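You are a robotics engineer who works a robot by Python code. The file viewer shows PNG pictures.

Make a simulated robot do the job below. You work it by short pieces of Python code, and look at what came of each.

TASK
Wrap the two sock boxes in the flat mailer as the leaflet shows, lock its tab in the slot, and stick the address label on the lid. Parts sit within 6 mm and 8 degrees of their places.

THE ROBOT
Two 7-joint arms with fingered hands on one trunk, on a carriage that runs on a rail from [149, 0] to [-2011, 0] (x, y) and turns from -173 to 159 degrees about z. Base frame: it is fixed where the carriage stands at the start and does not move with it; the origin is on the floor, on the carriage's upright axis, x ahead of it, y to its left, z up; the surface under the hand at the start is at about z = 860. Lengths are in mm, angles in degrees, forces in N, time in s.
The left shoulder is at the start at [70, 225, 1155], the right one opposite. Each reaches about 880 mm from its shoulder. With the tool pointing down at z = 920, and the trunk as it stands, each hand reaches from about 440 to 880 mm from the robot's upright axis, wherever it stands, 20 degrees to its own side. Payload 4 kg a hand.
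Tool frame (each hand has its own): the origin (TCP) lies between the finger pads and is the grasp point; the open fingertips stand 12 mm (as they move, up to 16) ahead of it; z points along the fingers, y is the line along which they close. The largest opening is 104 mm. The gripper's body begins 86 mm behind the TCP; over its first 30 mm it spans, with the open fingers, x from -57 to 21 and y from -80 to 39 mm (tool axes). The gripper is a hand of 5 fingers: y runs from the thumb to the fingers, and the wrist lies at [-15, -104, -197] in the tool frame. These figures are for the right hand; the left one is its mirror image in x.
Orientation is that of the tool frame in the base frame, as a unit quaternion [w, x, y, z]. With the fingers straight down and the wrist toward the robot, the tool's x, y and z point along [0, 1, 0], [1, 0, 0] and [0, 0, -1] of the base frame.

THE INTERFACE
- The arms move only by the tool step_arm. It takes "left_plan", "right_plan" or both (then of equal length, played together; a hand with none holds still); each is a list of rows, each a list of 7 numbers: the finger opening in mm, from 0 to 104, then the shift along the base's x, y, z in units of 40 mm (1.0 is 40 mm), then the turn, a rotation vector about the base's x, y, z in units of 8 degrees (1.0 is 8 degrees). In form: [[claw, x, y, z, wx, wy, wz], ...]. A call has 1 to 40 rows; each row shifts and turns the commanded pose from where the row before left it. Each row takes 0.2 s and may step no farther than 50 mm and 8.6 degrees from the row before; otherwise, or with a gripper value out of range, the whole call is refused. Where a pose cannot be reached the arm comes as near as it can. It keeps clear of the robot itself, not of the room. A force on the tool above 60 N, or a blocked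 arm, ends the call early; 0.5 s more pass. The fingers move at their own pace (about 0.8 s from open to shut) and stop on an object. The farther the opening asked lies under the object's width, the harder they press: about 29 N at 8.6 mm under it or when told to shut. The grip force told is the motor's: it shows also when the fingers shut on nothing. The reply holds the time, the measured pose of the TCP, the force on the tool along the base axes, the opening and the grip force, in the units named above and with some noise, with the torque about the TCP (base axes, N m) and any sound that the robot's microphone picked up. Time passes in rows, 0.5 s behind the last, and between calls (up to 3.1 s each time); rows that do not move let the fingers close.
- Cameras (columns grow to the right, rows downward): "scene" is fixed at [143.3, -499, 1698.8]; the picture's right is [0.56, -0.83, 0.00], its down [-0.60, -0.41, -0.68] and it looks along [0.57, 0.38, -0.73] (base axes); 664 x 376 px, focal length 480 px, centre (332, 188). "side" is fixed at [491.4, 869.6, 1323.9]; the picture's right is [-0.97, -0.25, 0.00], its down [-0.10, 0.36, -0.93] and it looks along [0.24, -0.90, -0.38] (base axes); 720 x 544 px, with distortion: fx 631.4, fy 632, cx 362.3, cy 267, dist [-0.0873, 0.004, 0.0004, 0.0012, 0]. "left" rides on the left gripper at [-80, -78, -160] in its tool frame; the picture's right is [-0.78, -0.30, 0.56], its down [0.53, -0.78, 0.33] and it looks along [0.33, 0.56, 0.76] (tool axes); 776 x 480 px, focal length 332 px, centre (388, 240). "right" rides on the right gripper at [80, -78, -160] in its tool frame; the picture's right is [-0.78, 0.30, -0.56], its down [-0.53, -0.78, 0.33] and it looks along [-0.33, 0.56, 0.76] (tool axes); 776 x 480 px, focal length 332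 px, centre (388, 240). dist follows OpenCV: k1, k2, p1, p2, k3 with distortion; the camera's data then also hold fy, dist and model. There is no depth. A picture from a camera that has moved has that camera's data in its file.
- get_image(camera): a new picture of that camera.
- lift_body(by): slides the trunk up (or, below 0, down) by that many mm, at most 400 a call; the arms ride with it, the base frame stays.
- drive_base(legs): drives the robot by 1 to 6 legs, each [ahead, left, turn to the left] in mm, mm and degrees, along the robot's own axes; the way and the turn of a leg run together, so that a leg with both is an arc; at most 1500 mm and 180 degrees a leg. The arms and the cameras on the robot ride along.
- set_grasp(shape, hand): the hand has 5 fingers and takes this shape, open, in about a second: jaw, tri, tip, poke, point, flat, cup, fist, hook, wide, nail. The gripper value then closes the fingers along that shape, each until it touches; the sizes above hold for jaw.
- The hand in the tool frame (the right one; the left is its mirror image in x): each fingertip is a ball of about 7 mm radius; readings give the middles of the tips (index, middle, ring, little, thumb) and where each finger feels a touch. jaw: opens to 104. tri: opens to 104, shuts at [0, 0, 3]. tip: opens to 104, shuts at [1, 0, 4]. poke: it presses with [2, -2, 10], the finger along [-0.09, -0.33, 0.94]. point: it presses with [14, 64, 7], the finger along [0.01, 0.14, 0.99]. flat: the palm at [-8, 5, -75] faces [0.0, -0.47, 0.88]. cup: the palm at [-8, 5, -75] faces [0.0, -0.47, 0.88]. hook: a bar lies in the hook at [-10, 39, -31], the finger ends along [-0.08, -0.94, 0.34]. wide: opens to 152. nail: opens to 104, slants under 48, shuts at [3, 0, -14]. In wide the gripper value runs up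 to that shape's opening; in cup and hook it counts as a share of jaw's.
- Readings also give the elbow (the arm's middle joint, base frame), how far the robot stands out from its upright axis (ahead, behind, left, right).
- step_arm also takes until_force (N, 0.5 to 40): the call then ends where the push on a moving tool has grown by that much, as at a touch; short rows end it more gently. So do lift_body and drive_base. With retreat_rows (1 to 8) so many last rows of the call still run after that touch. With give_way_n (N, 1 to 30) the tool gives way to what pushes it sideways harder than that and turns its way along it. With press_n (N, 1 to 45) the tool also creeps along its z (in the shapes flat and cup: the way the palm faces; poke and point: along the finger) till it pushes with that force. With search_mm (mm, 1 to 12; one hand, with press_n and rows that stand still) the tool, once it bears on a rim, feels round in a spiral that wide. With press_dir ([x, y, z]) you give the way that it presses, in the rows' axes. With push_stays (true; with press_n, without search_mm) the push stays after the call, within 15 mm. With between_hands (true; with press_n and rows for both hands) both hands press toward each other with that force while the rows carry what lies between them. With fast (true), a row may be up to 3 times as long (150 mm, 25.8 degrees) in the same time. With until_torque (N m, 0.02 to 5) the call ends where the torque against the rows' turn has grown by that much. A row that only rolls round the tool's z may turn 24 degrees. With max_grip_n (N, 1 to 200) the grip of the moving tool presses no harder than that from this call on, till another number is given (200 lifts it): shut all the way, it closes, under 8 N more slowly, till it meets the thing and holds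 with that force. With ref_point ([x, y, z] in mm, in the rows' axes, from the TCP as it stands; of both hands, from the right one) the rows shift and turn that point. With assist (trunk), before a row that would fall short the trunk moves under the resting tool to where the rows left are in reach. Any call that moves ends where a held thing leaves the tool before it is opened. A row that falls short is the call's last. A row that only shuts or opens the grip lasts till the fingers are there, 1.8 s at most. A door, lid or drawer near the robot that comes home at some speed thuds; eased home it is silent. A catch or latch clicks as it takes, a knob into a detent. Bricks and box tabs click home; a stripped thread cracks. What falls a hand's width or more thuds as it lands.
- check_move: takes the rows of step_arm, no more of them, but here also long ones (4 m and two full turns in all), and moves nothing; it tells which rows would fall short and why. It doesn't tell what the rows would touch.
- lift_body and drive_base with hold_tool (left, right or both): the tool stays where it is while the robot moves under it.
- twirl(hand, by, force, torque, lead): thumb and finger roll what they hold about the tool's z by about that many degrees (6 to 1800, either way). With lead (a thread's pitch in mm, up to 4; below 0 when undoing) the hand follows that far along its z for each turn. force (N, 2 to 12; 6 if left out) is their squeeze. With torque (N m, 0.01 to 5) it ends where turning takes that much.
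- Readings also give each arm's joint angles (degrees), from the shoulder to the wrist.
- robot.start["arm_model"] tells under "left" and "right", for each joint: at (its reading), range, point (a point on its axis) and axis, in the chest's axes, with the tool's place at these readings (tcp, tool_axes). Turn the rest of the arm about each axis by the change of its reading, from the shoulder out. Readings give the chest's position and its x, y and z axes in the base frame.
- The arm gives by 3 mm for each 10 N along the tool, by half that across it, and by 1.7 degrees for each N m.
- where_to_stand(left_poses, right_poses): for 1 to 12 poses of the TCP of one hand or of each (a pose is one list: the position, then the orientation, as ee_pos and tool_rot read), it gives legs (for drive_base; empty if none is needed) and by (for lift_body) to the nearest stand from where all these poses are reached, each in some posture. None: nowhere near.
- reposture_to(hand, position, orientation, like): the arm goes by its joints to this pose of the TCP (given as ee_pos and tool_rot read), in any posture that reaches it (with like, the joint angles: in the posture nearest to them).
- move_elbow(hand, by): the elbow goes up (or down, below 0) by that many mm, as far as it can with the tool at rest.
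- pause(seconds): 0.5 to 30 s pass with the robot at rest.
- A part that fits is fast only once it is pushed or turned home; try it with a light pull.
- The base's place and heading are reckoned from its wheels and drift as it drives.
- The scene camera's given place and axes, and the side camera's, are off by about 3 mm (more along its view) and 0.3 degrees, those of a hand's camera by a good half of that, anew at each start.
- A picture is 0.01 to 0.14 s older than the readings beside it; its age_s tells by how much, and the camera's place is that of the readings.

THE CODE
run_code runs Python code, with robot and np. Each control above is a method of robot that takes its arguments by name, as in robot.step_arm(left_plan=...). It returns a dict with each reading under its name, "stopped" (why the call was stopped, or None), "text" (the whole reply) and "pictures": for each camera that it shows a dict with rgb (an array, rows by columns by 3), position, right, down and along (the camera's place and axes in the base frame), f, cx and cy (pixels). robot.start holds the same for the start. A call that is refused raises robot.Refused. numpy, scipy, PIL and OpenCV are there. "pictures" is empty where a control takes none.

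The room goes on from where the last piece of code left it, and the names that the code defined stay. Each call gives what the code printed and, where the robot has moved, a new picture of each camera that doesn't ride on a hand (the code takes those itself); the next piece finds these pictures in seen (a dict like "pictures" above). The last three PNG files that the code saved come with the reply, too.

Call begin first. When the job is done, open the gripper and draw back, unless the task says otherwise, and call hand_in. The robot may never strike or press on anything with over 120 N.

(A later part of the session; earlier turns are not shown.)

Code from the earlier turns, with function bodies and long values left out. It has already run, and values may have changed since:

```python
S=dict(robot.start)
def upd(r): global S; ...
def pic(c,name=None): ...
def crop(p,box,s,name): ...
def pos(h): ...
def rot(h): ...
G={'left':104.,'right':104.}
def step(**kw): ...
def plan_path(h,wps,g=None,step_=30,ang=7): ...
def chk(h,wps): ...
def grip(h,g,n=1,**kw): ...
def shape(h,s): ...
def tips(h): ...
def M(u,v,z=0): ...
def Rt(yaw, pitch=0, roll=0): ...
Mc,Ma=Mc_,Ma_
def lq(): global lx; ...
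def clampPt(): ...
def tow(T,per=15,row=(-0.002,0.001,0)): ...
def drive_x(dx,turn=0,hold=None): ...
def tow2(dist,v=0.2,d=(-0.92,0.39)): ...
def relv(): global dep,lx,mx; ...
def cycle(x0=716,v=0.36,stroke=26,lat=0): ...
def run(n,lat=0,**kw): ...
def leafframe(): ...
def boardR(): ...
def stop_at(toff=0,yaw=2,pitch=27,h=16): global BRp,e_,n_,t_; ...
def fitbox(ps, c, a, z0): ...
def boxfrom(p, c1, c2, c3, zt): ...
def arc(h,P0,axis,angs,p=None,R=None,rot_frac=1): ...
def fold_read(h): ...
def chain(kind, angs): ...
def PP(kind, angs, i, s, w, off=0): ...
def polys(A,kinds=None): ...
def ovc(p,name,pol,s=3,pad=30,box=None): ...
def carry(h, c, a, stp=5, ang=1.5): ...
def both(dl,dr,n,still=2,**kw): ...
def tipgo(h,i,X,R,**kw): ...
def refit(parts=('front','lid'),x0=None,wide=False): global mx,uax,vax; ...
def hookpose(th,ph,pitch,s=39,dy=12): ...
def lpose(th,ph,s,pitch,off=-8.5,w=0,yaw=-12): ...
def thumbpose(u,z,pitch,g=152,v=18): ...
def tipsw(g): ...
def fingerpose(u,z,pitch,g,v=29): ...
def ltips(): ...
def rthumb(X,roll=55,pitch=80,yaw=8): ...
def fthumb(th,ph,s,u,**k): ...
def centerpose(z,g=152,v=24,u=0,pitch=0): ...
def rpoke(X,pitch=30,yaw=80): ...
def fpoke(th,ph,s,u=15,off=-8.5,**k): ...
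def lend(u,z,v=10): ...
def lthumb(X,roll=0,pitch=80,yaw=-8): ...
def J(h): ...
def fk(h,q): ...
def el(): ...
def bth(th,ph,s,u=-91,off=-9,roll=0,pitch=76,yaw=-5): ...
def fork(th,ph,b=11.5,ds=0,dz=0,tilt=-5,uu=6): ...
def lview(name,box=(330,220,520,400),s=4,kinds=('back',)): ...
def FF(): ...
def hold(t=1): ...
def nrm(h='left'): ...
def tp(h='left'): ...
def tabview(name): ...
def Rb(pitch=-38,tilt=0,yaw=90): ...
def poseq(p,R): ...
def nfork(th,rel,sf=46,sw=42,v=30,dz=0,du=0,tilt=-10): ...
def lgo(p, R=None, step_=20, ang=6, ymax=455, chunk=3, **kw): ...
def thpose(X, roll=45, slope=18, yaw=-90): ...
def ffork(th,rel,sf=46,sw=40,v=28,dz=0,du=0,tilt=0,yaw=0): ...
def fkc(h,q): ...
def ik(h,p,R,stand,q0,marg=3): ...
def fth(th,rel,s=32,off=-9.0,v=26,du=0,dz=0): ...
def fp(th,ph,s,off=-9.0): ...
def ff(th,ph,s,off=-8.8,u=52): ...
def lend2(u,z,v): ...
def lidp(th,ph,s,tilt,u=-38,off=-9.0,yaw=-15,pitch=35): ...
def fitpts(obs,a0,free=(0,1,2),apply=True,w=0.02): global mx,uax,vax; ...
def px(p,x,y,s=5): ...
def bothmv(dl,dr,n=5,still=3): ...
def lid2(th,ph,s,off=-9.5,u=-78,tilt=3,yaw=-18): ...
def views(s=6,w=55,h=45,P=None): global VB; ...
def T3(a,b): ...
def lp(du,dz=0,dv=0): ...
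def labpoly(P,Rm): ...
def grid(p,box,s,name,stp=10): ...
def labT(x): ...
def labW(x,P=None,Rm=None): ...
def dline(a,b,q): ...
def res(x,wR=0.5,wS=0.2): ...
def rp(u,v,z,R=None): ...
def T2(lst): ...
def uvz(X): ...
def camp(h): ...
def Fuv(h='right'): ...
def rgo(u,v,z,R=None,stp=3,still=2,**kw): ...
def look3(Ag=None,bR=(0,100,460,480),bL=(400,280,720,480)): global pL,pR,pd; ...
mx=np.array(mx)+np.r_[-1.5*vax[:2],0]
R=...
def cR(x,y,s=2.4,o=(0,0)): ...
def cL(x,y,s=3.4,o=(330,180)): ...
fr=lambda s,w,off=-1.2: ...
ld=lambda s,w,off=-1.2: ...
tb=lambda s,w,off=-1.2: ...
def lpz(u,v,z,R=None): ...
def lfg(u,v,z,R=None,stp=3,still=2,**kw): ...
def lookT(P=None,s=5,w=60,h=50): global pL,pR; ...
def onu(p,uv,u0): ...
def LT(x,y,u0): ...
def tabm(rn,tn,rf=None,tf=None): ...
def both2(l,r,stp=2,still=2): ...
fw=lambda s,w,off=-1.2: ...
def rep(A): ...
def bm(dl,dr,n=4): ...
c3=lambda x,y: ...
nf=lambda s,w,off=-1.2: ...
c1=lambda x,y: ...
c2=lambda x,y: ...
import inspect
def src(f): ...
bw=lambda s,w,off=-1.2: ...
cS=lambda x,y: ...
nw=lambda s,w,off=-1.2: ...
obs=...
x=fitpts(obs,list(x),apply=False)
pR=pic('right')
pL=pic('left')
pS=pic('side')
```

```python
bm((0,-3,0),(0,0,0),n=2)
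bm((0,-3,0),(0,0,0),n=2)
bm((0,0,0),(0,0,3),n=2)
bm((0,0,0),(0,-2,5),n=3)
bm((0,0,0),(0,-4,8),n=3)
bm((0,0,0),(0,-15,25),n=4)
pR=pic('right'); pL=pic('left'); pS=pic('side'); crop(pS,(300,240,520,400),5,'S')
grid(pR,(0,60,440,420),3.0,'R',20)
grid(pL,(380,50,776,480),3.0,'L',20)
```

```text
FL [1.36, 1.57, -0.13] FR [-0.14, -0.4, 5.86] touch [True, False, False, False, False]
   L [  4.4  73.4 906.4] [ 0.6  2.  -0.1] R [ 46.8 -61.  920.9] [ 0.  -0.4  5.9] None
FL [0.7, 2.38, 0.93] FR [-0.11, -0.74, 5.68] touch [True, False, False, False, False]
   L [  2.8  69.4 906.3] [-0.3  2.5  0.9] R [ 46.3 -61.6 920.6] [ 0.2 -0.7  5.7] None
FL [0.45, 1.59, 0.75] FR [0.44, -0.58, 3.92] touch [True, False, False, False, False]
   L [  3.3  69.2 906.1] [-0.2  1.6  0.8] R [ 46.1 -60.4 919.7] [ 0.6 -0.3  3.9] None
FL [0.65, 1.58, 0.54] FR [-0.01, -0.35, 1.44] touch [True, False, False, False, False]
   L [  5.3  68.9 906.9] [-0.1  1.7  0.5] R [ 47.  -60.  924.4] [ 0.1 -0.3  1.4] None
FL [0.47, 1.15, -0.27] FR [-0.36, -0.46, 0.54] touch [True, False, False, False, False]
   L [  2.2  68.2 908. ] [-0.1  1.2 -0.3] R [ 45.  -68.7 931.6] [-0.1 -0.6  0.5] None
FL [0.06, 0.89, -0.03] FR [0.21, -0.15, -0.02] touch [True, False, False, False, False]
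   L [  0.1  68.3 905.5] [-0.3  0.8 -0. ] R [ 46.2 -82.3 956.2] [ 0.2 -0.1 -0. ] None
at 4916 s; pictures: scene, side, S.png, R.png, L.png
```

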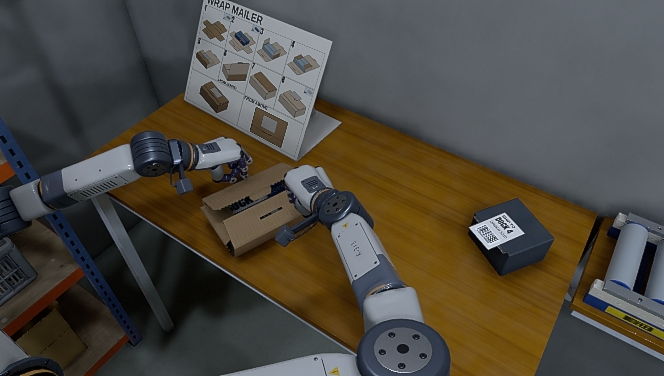

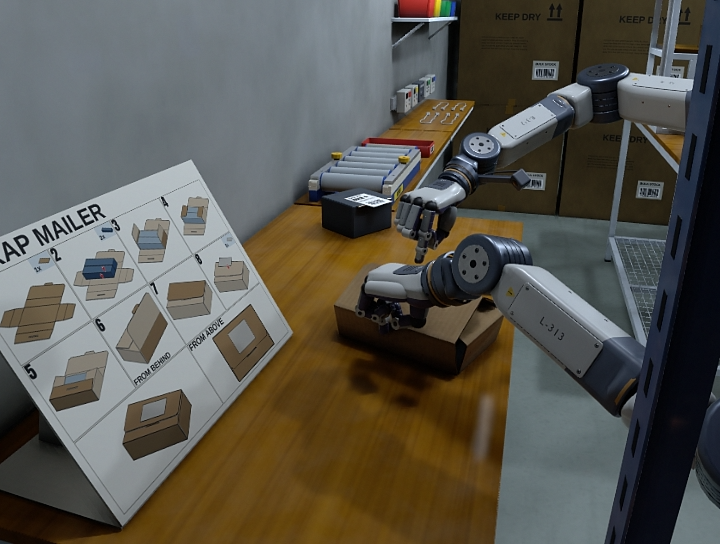

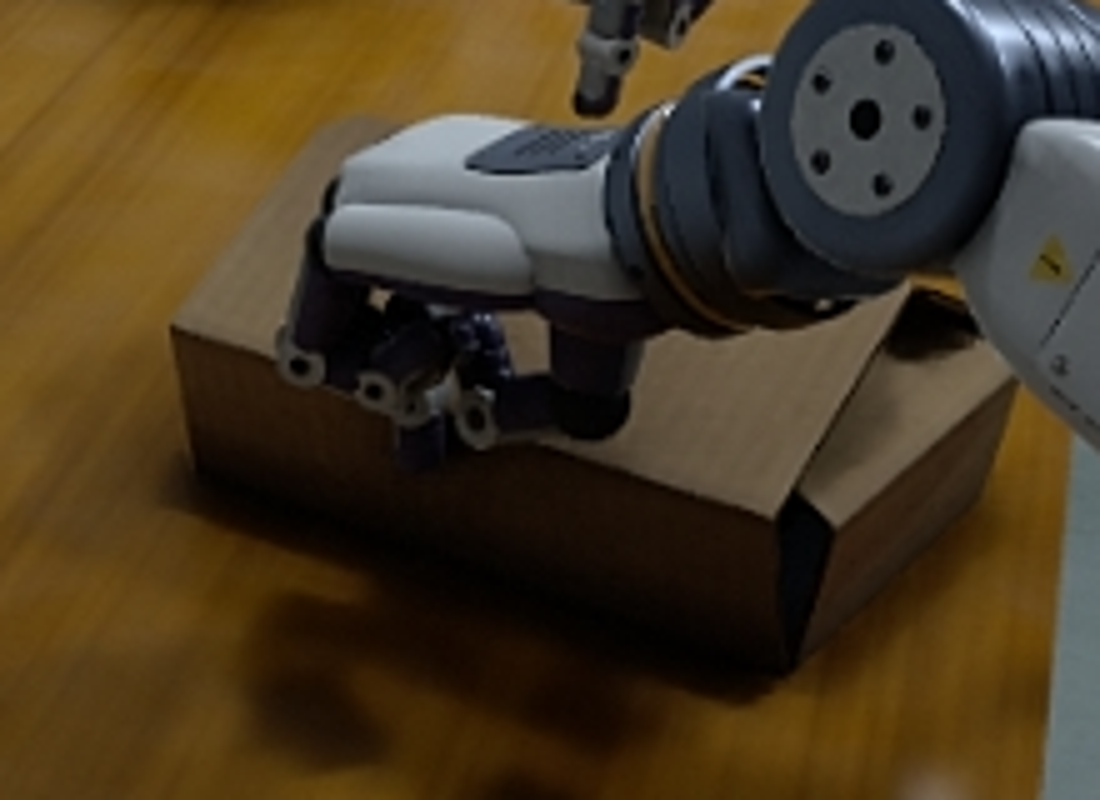

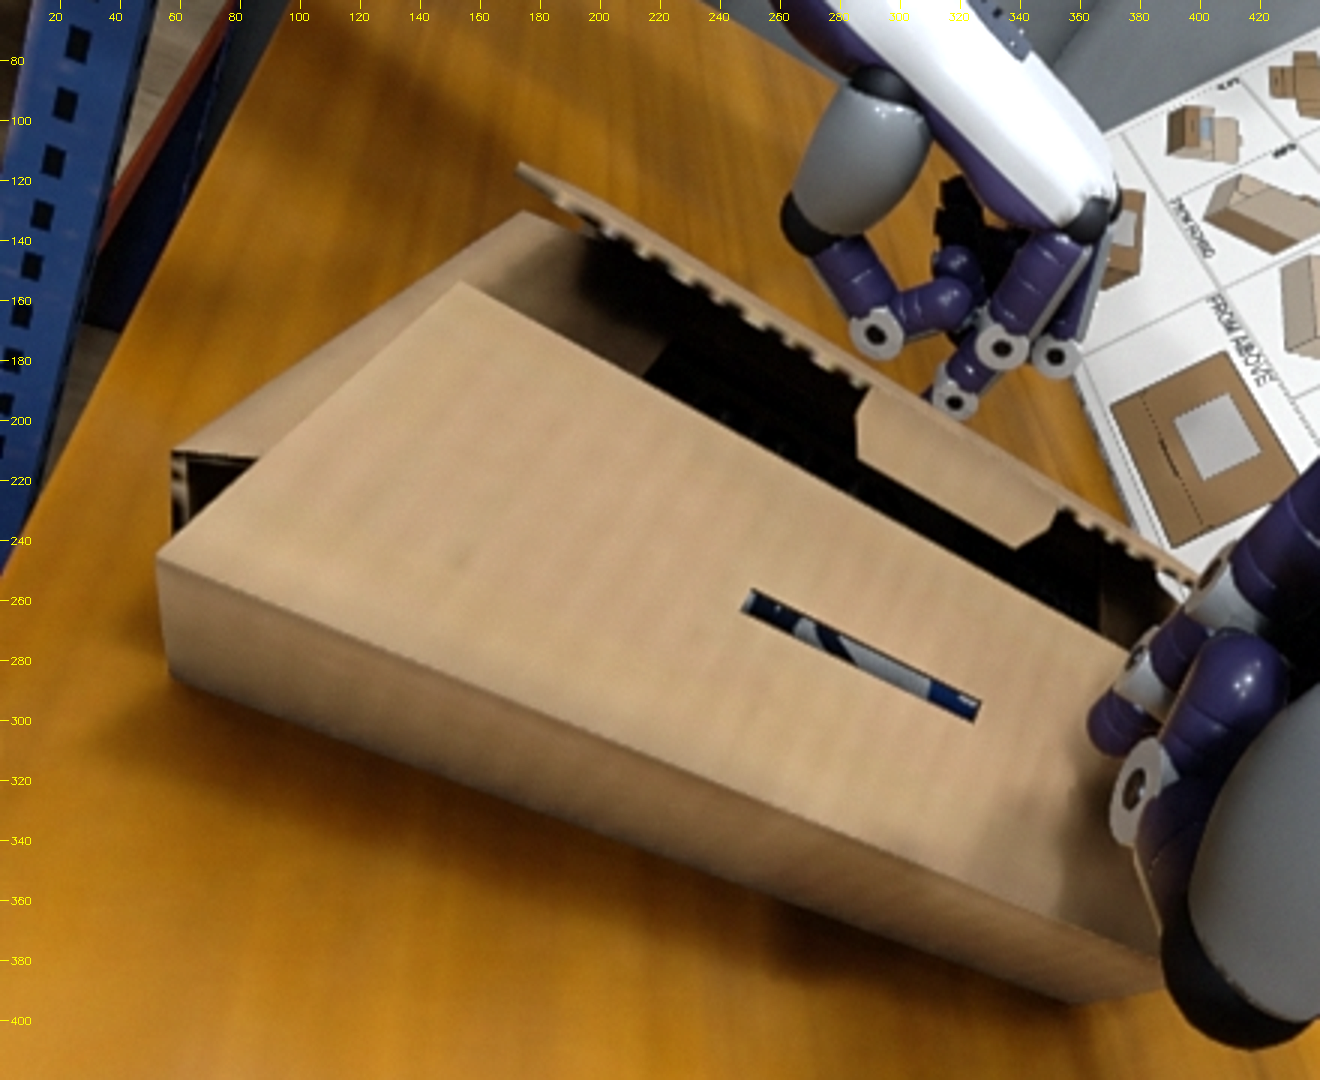

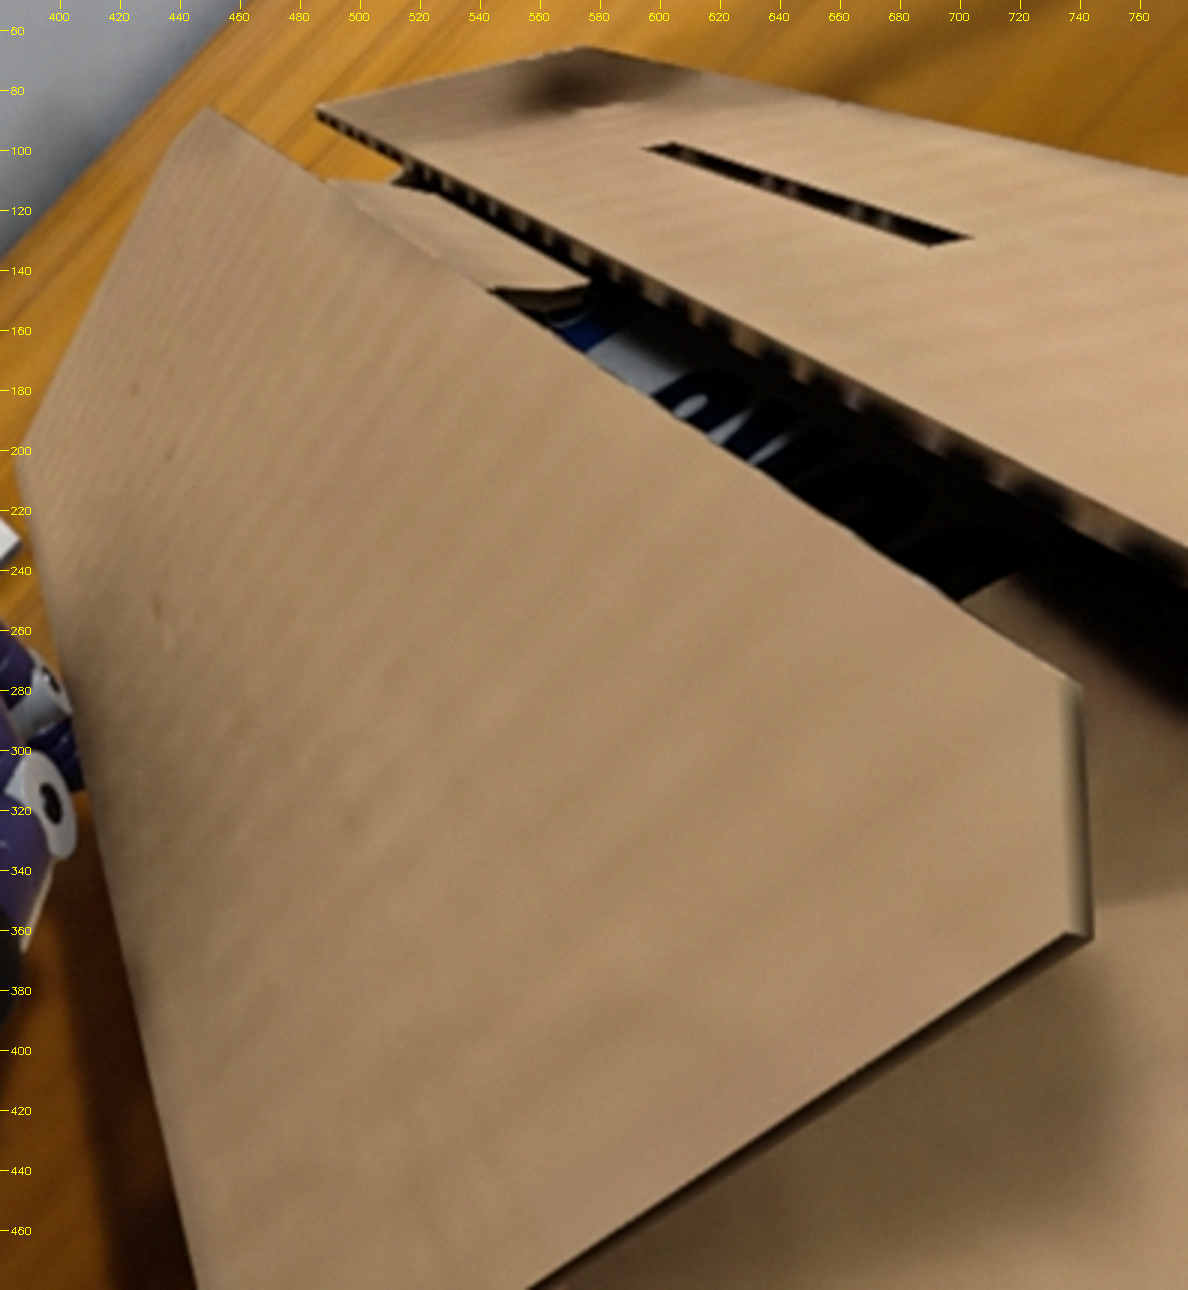

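```python
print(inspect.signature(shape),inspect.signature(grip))
bm((0,12,0),(0,-20,45),n=5)
shape('tip','right')
grip('right',70)
print(G,S.get('right_finger_opening'), tp('right') if callable(tp) else '')
R=rot('right'); print([np.round(R.T@(np.array(t)-pos('right')),1) for t in tips('right')])
pR=pic('right'); pL=pic('left'); pS=pic('side'); crop(pS,(300,200,540,400),4.5,'S')
grid(pR,(0,60,440,420),3.0,'R',20)
grid(pL,(380,50,776,480),3.0,'L',20)
```

```text
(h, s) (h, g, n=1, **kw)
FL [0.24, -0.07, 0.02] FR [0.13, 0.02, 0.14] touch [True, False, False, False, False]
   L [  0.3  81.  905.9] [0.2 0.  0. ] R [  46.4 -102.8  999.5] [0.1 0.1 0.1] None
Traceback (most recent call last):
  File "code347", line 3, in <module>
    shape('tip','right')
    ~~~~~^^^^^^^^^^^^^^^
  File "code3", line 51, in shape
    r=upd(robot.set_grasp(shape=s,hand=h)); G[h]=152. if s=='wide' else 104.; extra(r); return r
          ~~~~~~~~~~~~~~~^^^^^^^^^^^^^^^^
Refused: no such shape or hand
at 4918 s; pictures: scene, side
```

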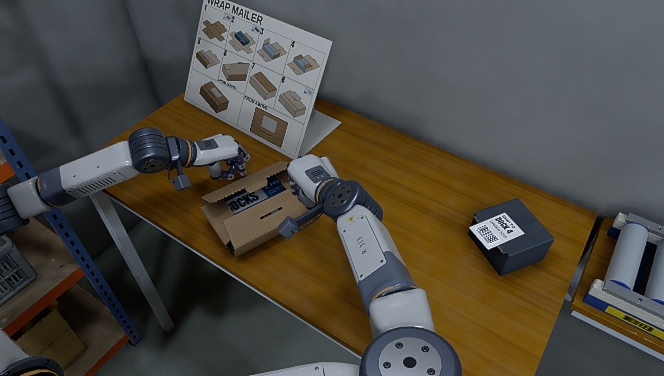

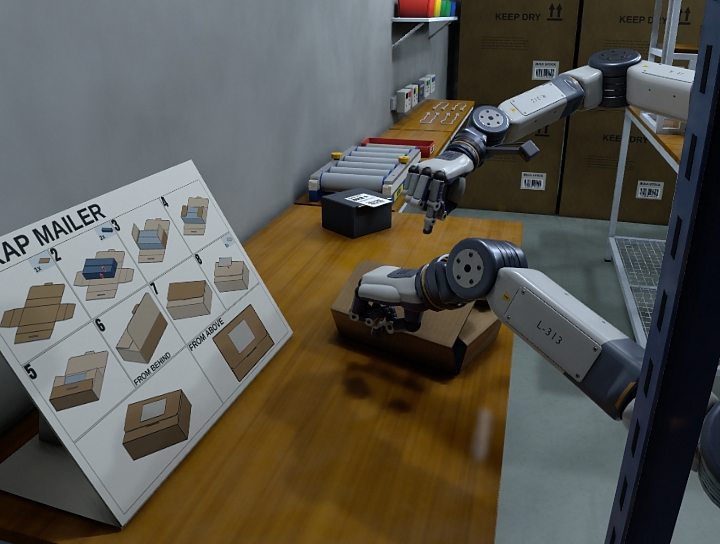

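```python
shape('right','tip')
grip('right',70)
R=rot('right'); print([np.round(R.T@(np.array(t)-pos('right')),1) for t in tips('right')])
pR=pic('right'); pL=pic('left'); pS=pic('side'); crop(pS,(300,200,540,400),4.5,'S')
grid(pR,(0,60,440,420),3.0,'R',20)
grid(pL,(380,50,776,480),3.0,'L',20)
```

```text
[array([-0.1, 40.4,  3.3]), array([ -9.1,  -3.8, -47.1]), array([-24.6,  -6.7, -55.2]), array([-36.8,  -7.9, -62.4]), array([ -0.1, -42.8,   3.2])]
at 4920 s; pictures: scene, side, S.png, R.png, L.png
```

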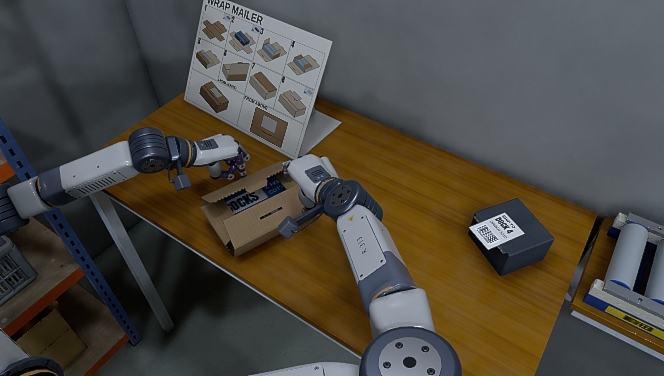

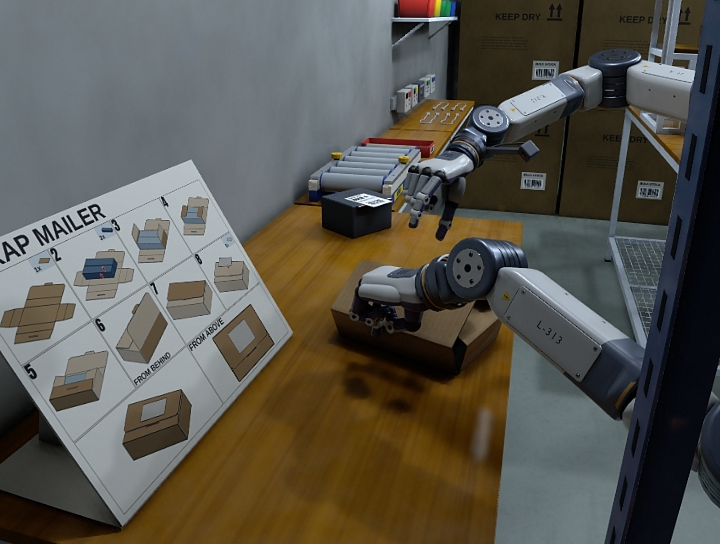

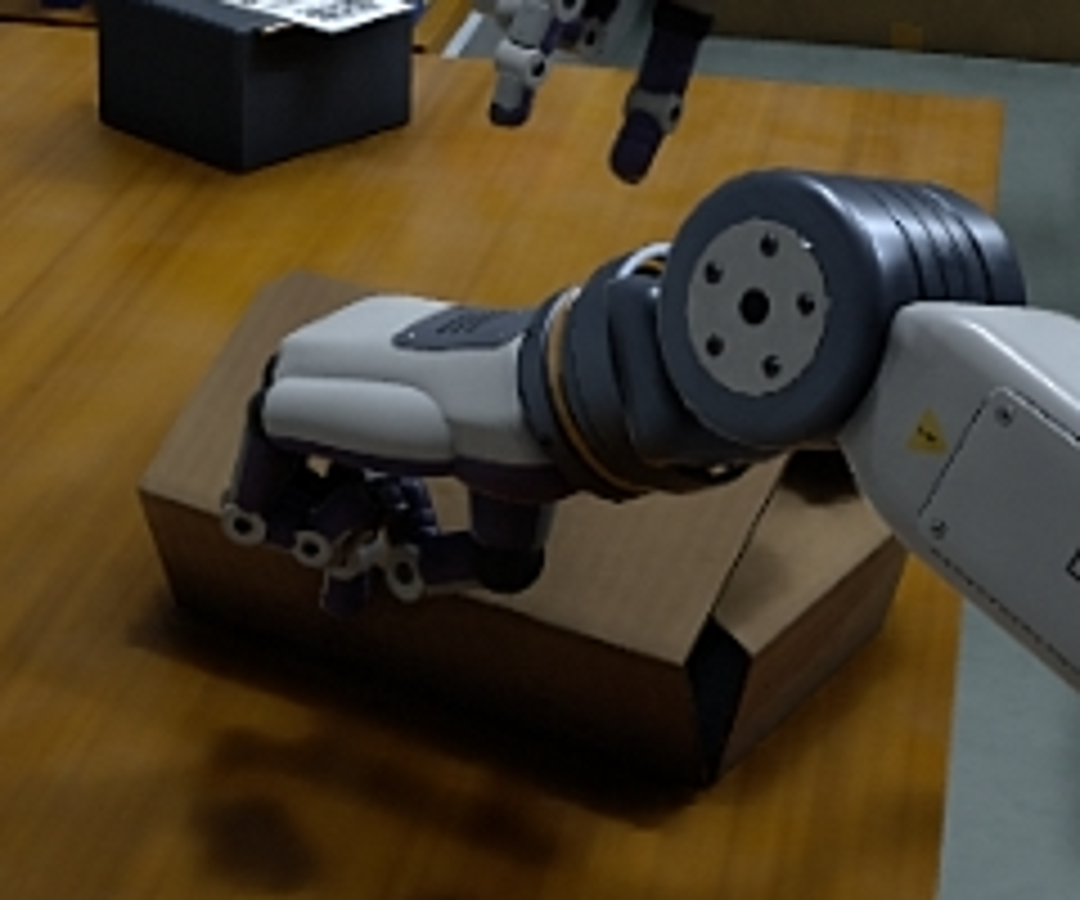

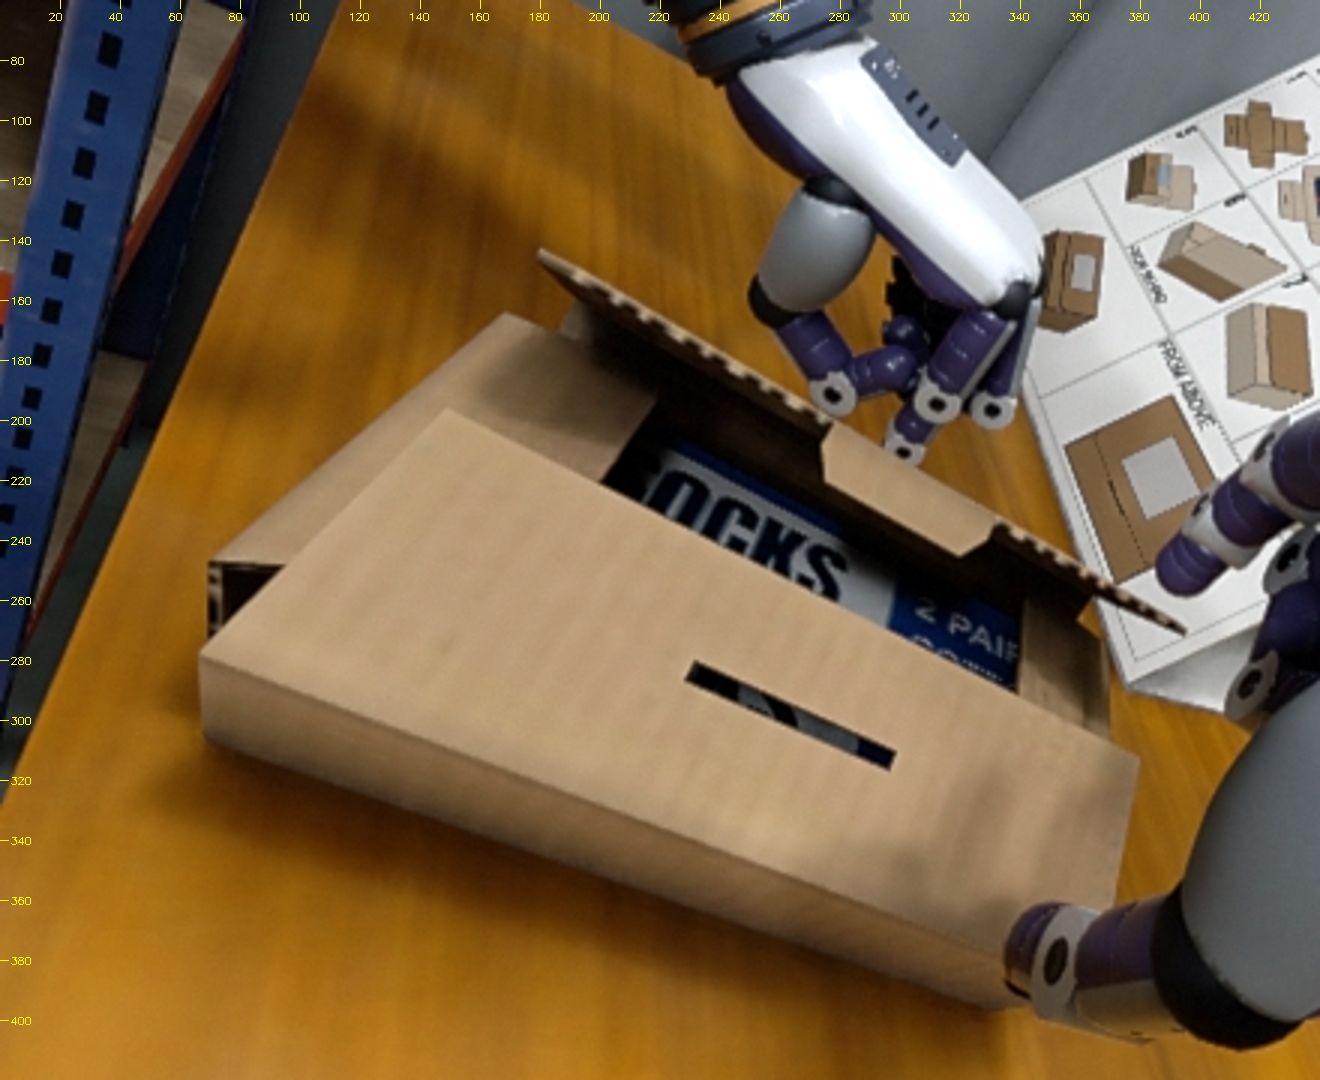

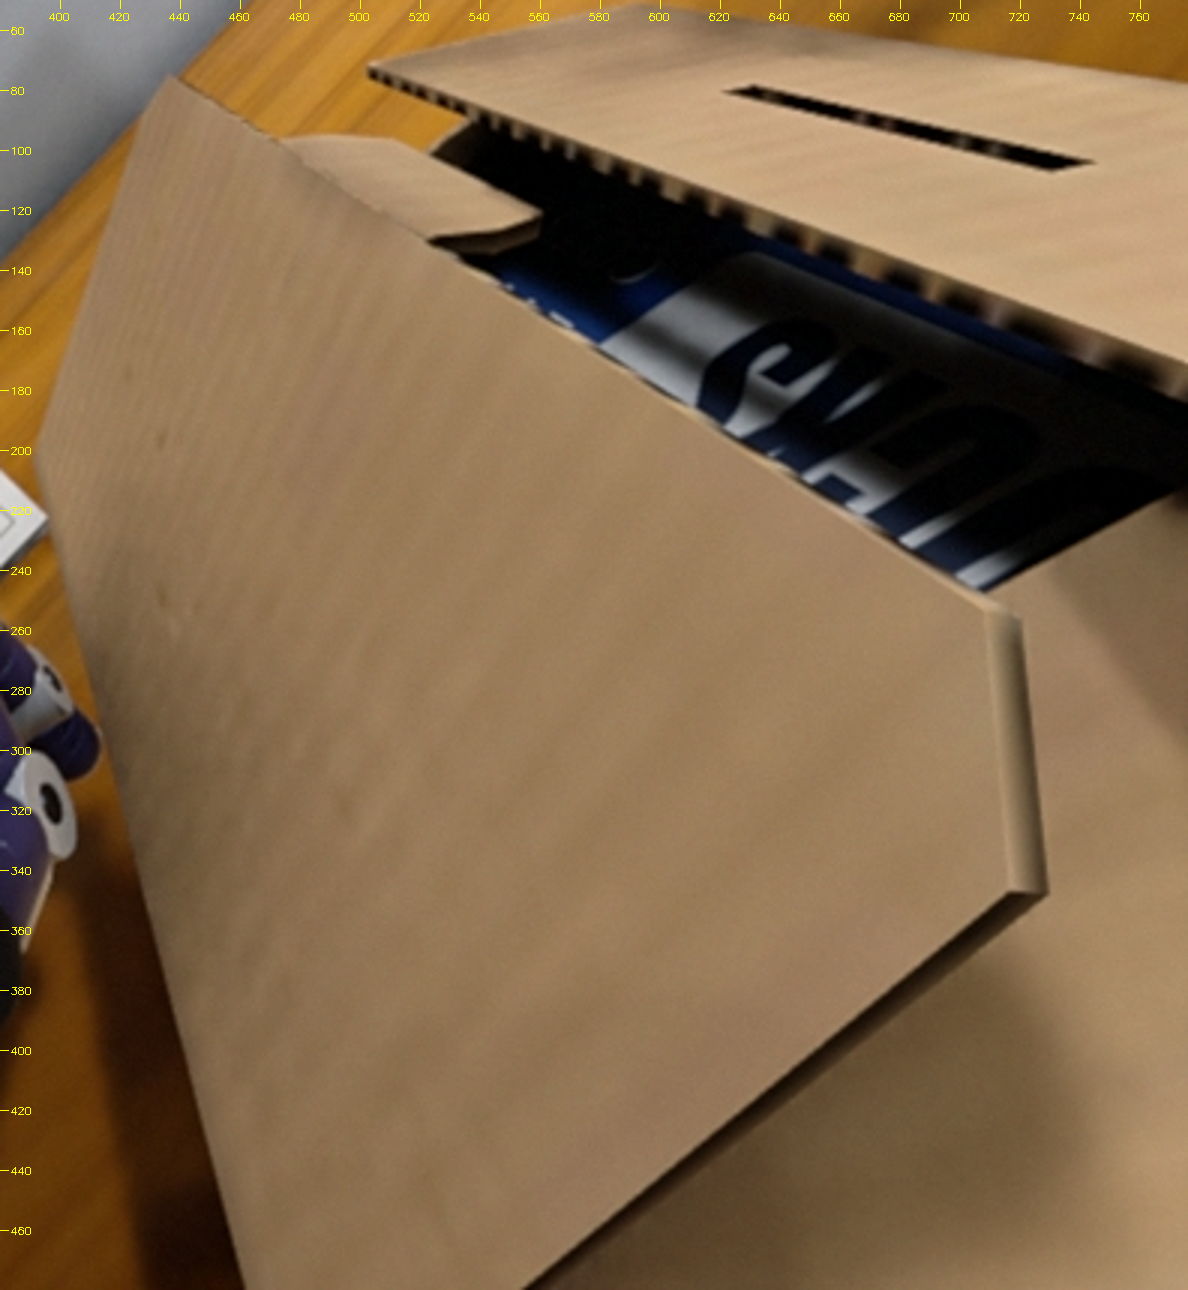

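```python
cS=lambda x,y:(300+x/4.5,200+y/4.5)
obs=[(pR,fr(34.5,-26),(231.3,280)),(pR,fr(29.5,-26),(228,286.5)),(pR,fr(29.5,26),(297,317)),(pR,fr(34.5,26),(298.7,310.5)),
(pR,fr(62,-95.5),(149.3,196)),(pR,fr(62,95.5),(379.5,313)),(pR,fr(0,-101.5),(66,277)),(pR,fw(0,101.5),(328,396)),(pR,fw(0,-101.5),(68,306)),
(pR,tb(15.5,-20),(275,220)),(pR,tb(15.5,20),(320,245)),(pR,ld(85.5,-101.5),(180.5,143)),(pR,ld(85.5,101.5),(396,270.5)),
(pR,nf(0,-61),(70,247)),(pR,nf(0,61),(168.5,164)),(pR,nf(50.5,49),(219,192)),
(pL,fr(62,95.5),(503,71)),(pL,fr(0,101.5),(592,51)),(pL,fr(34.5,26),(620.5,80.5)),(pL,fr(29.5,26),(632,78)),(pL,fr(29.5,-26),(745,104)),(pL,fr(34.5,-26),(731,107)),
(pL,ld(96,91),(437,74.5)),(pL,ld(0,101.5),(391,201)),(pL,tb(15.5,20),(511,96.5)),(pL,tb(15.5,-20),(560.5,120.5)),(pL,ld(85.5,-101.5),(716,347)),(pL,ld(96,-91),(708.5,253)),
(pS,bw(0,101.5),cS(178,605)),(pS,bw(0,-101.5),cS(703,785)),(pS,bw(54.8,101.5),cS(139,488)),(pS,bw(54.8,-101.5),cS(684,665)),(pS,nf(0,61),cS(750,655))]
old=mx.copy()
x=fitpts(obs,[70,80,70,80,80,77,90])
print(old,mx)
A={'front':list(x[0:2]),'back':list(x[2:5]),'N':list(x[5:7]),'F':list(x[5:7])}; rep(A)
print('orig place in this frame',uvz(np.array([645,41,863])),'left',uvz(tips('left')[0]))
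TTH=np.array([-0.1,-42.8,3.2])
def rth(u,v,z,p,yaw=90):
    R=Rt(Ma+yaw,p); return M(u,v,z)-R@TTH,R
chk('right',[rth(3,-110,960,48),rth(3,-100,904,48),rth(3,-50,904,48),rth(3,-50,898,19)])
```

```text
fit [ 69.5  78.8  69.9  75.   75.1  76.7  95.2  -7.8 -13.5   3.5] res [ 1.8  1.3  1.4  1.5  1.4  1.2  2.4  1.3 -1.5 -2.1  5.1  0.7 -2.3  0.9  6.3  3.  -2.1  1.   1.8  0.1  2.3  0.5 -0.6 -2.6  3.8 -0.4 -1.8 -2.4 -0.1 -2.   4.5
  1.6 -0.7 -1.8  0.5  2.   0.9  0.8 -0.1  1.6 -0.   2.  -0.6  1.4 -0.5 -0.6 -0.5  2.2  1.4  0.2  2.1  1.1  0.8  2.7 -0.9 -1.9 -1.   0.1 -0.4  1.2 -0.7  0.3
 -0.7  0.5 -0.  -0.4 -0.  -0.  -0.  -0.1 -0.1 -0.   0.1]
[635.1  36.2 -24.6] [627.3  22.7 -21.1]
root [  0.    4.1 969.7] tip [  0.   -7.8 959.8] slot [  0.  -55.1 928.9] flap edge [ -0.  -29.6 944.7]
orig place in this frame [  9.9  23.4 863. ] left [  7.5  96.1 906.1]
every row is in reach
right fingertips at the last pose, as now bent (base frame): [[640.0, 49.0, 926.0], [627.0, -10.0, 960.0], [640.0, -21.0, 966.0], [650.0, -28.0, 973.0], [611.0, -26.0, 900.0]]
at 4920 s; pictures: scene, side
```

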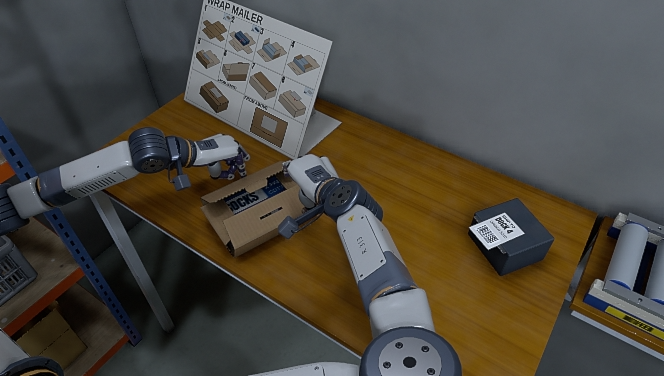

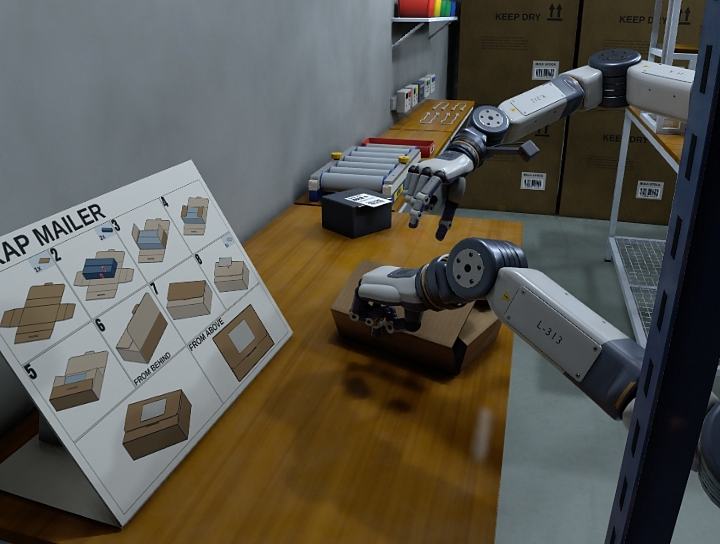

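```python
def tgo(u,v,z,p,stp=3,still=2,ang=3,yaw=90,**kw):
    rows=plan_path('right',[rth(u,v,z,p,yaw)],None,stp,ang)
    rows=rows+[[G['right'],0,0,0,0,0,0]]*still
    for i in range(0,len(rows),40):
        r=step(right_plan=rows[i:i+40],**kw)
    t=tips('right')
    print('thumb',uvz(t[4]),'index',uvz(t[0]),'F',Fuv('right'),'| L',uvz(tips('left')[0]),Fuv('left'),r['stopped'])
tgo(5,-125,975,48,stp=12,ang=5)
tgo(5,-106,935,50,stp=8)
tgo(5,-104,903,50,stp=5)
tgo(5,-90,903,50)
tgo(5,-78,903,50)
pR=pic('right'); pL=pic('left'); pS=pic('side'); crop(pS,(300,200,540,400),4.5,'S')
grid(pR,(0,60,500,440),2.6,'R',20)
grid(pL,(380,0,776,400),3.0,'L',20)
```

```text
thumb [   5.1 -125.   976.9] index [   5.2  -67.3 1039.4] F [0.5 0.1 0.5] | L [  7.5  96.1 906.1] [ 0.2 -0.1 -0.3] None
thumb [   5.9 -106.9  934.1] index [  5.1 -51.3 998.4] F [ 0.2 -0.1  0.2] | L [  7.6  96.1 906.1] [ 0.1  0.3 -0. ] None
thumb [   3.5 -103.5  902.8] index [  2.5 -48.2 967.4] F [-0.  -0.2 -0.1] | L [  7.4  96.2 906.1] [-0.2  0.3 -0.1] None
thumb [  4.1 -90.  903.9] index [  3.8 -34.5 968.2] F [ 0.1  0.2 -0.1] | L [  7.5  96.1 906.1] [-0.2 -0.4 -0.3] None
thumb [  5.6 -78.7 901.1] index [  4.8 -22.9 967. ] F [-0.3 -2.1  0.3] | L [  7.9  97.8 907. ] [0.2 0.4 0.2] None
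at 4928 s; pictures: scene, side, S.png, R.png, L.png
```

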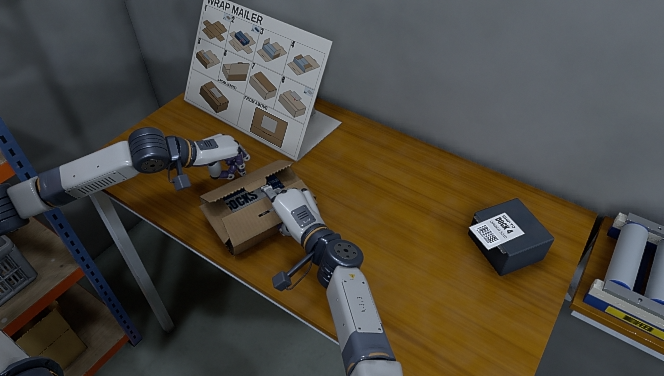

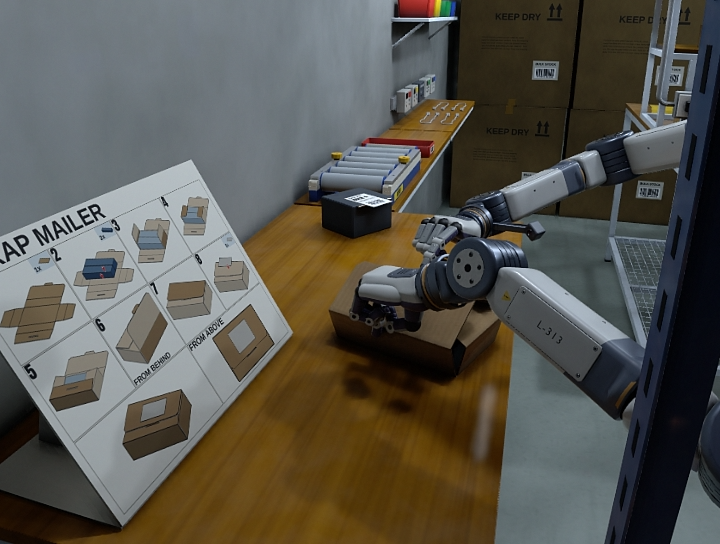

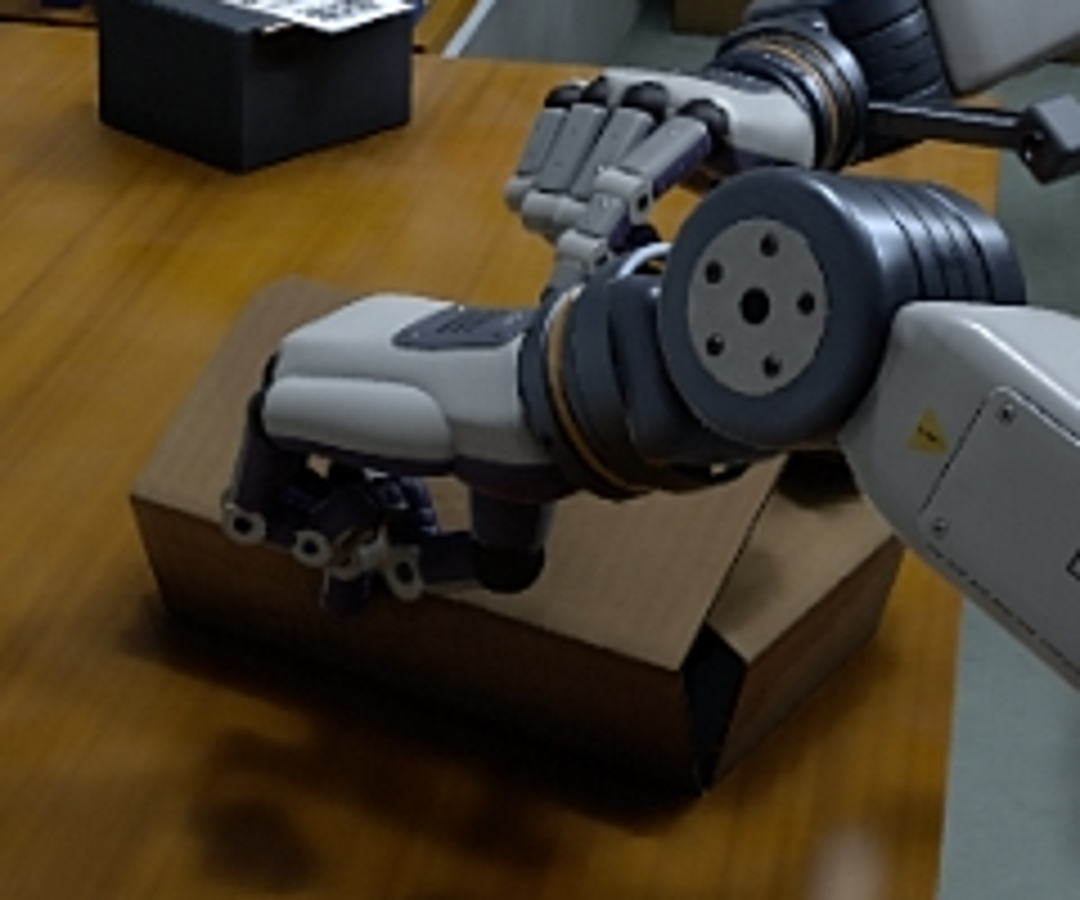

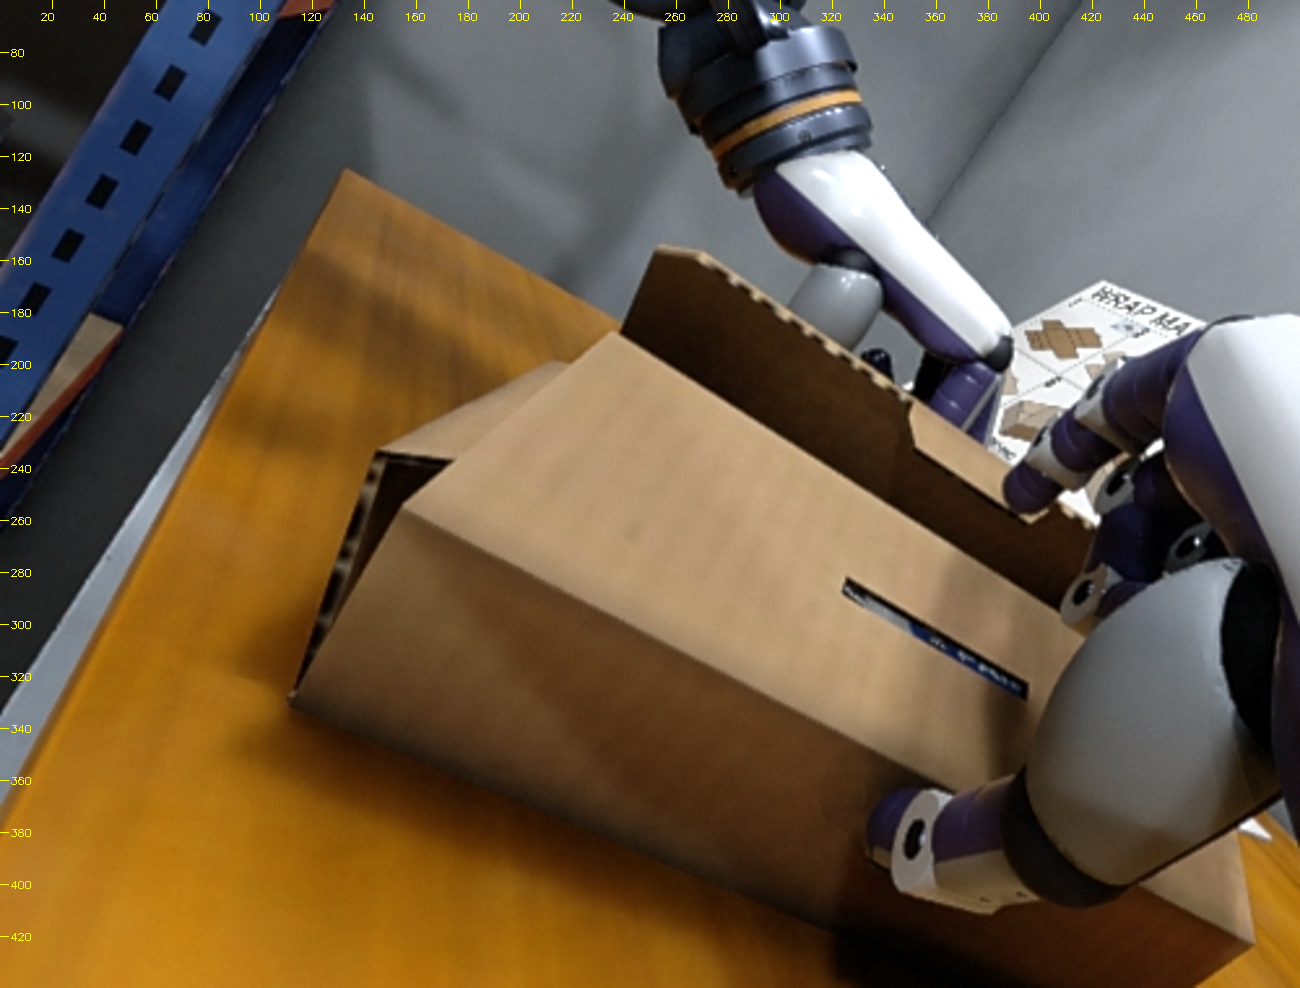

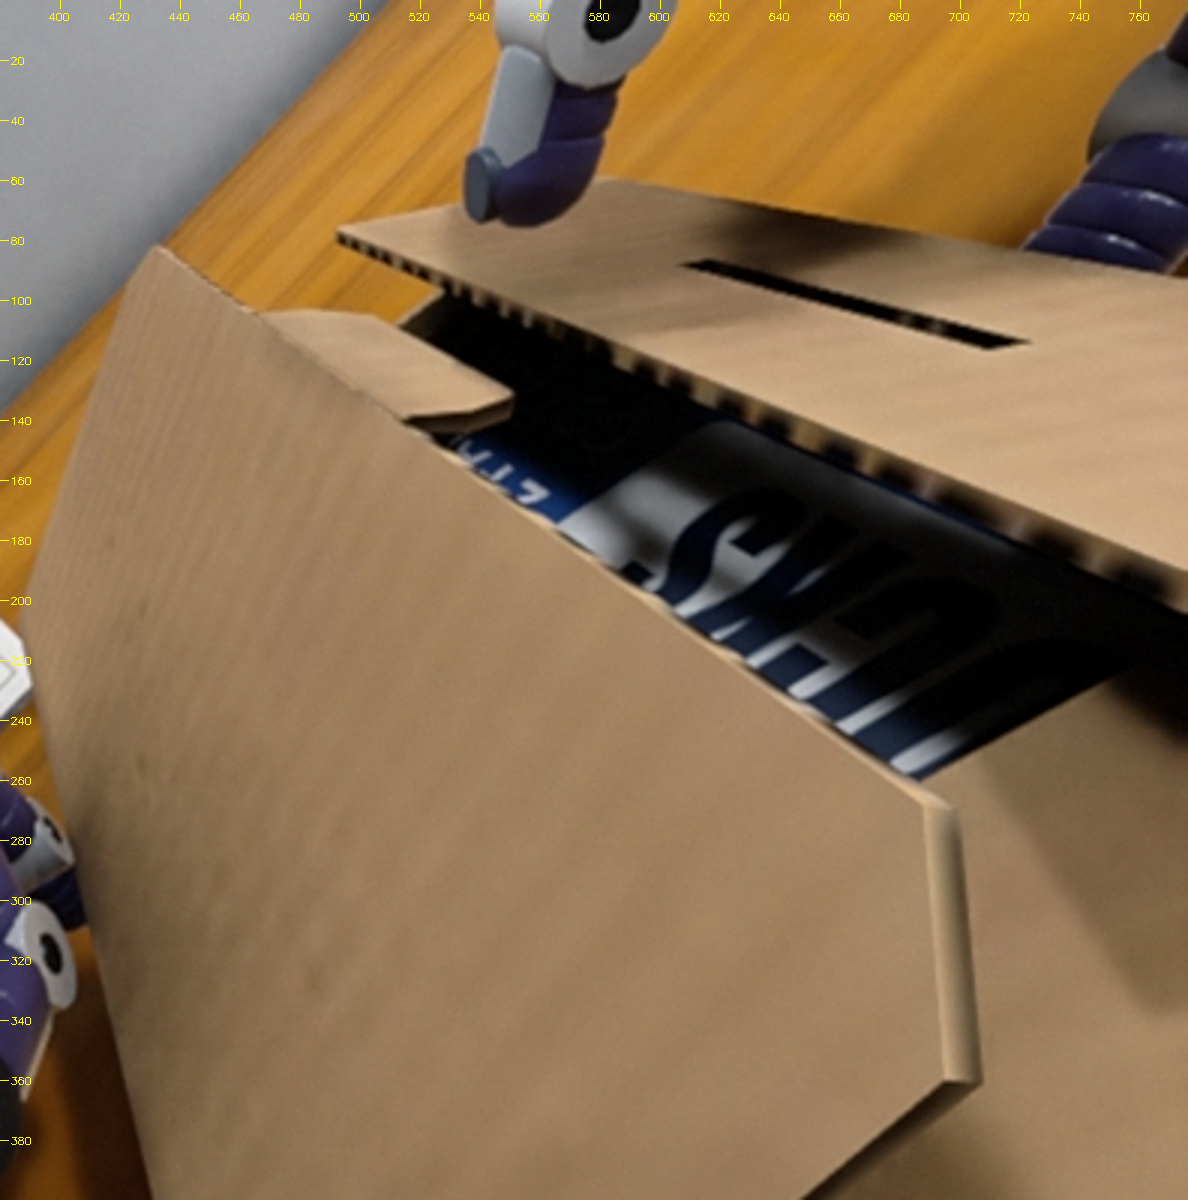

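```python
tgo(5,-77,903,56)
tgo(5,-69,903,56)
tgo(5,-62,903,55)
def lk(bR=(120,100,500,440),bL=(380,0,776,400)):
    global pR,pL,pS
    pR=pic('right'); pL=pic('left'); pS=pic('side'); crop(pS,(300,200,540,400),4.5,'S')
    grid(pR,bR,3.0,'R',20); grid(pL,bL,3.0,'L',20)
lk()
```

```text
thumb [  5.3 -78.4 901.2] index [  4.8 -29.3 972.2] F [-0.2 -1.4 -1. ] | L [  8.6  96.9 907.1] [-0.5  0.9  0.5] None
thumb [  2.5 -69.6 902.2] index [  3.  -21.6 972.9] F [-0.  -2.5 -0.9] | L [  8.8  97.9 906.6] [0.6 1.7 1.2] None
thumb [  3.3 -63.7 904.5] index [  6.3 -12.9 974.8] F [ 0.1 -3.4 -1.2] | L [ 12.   97.1 907.9] [-0.2  2.7  1.3] None
at 4932 s; pictures: scene, side, S.png, R.png, L.png
```

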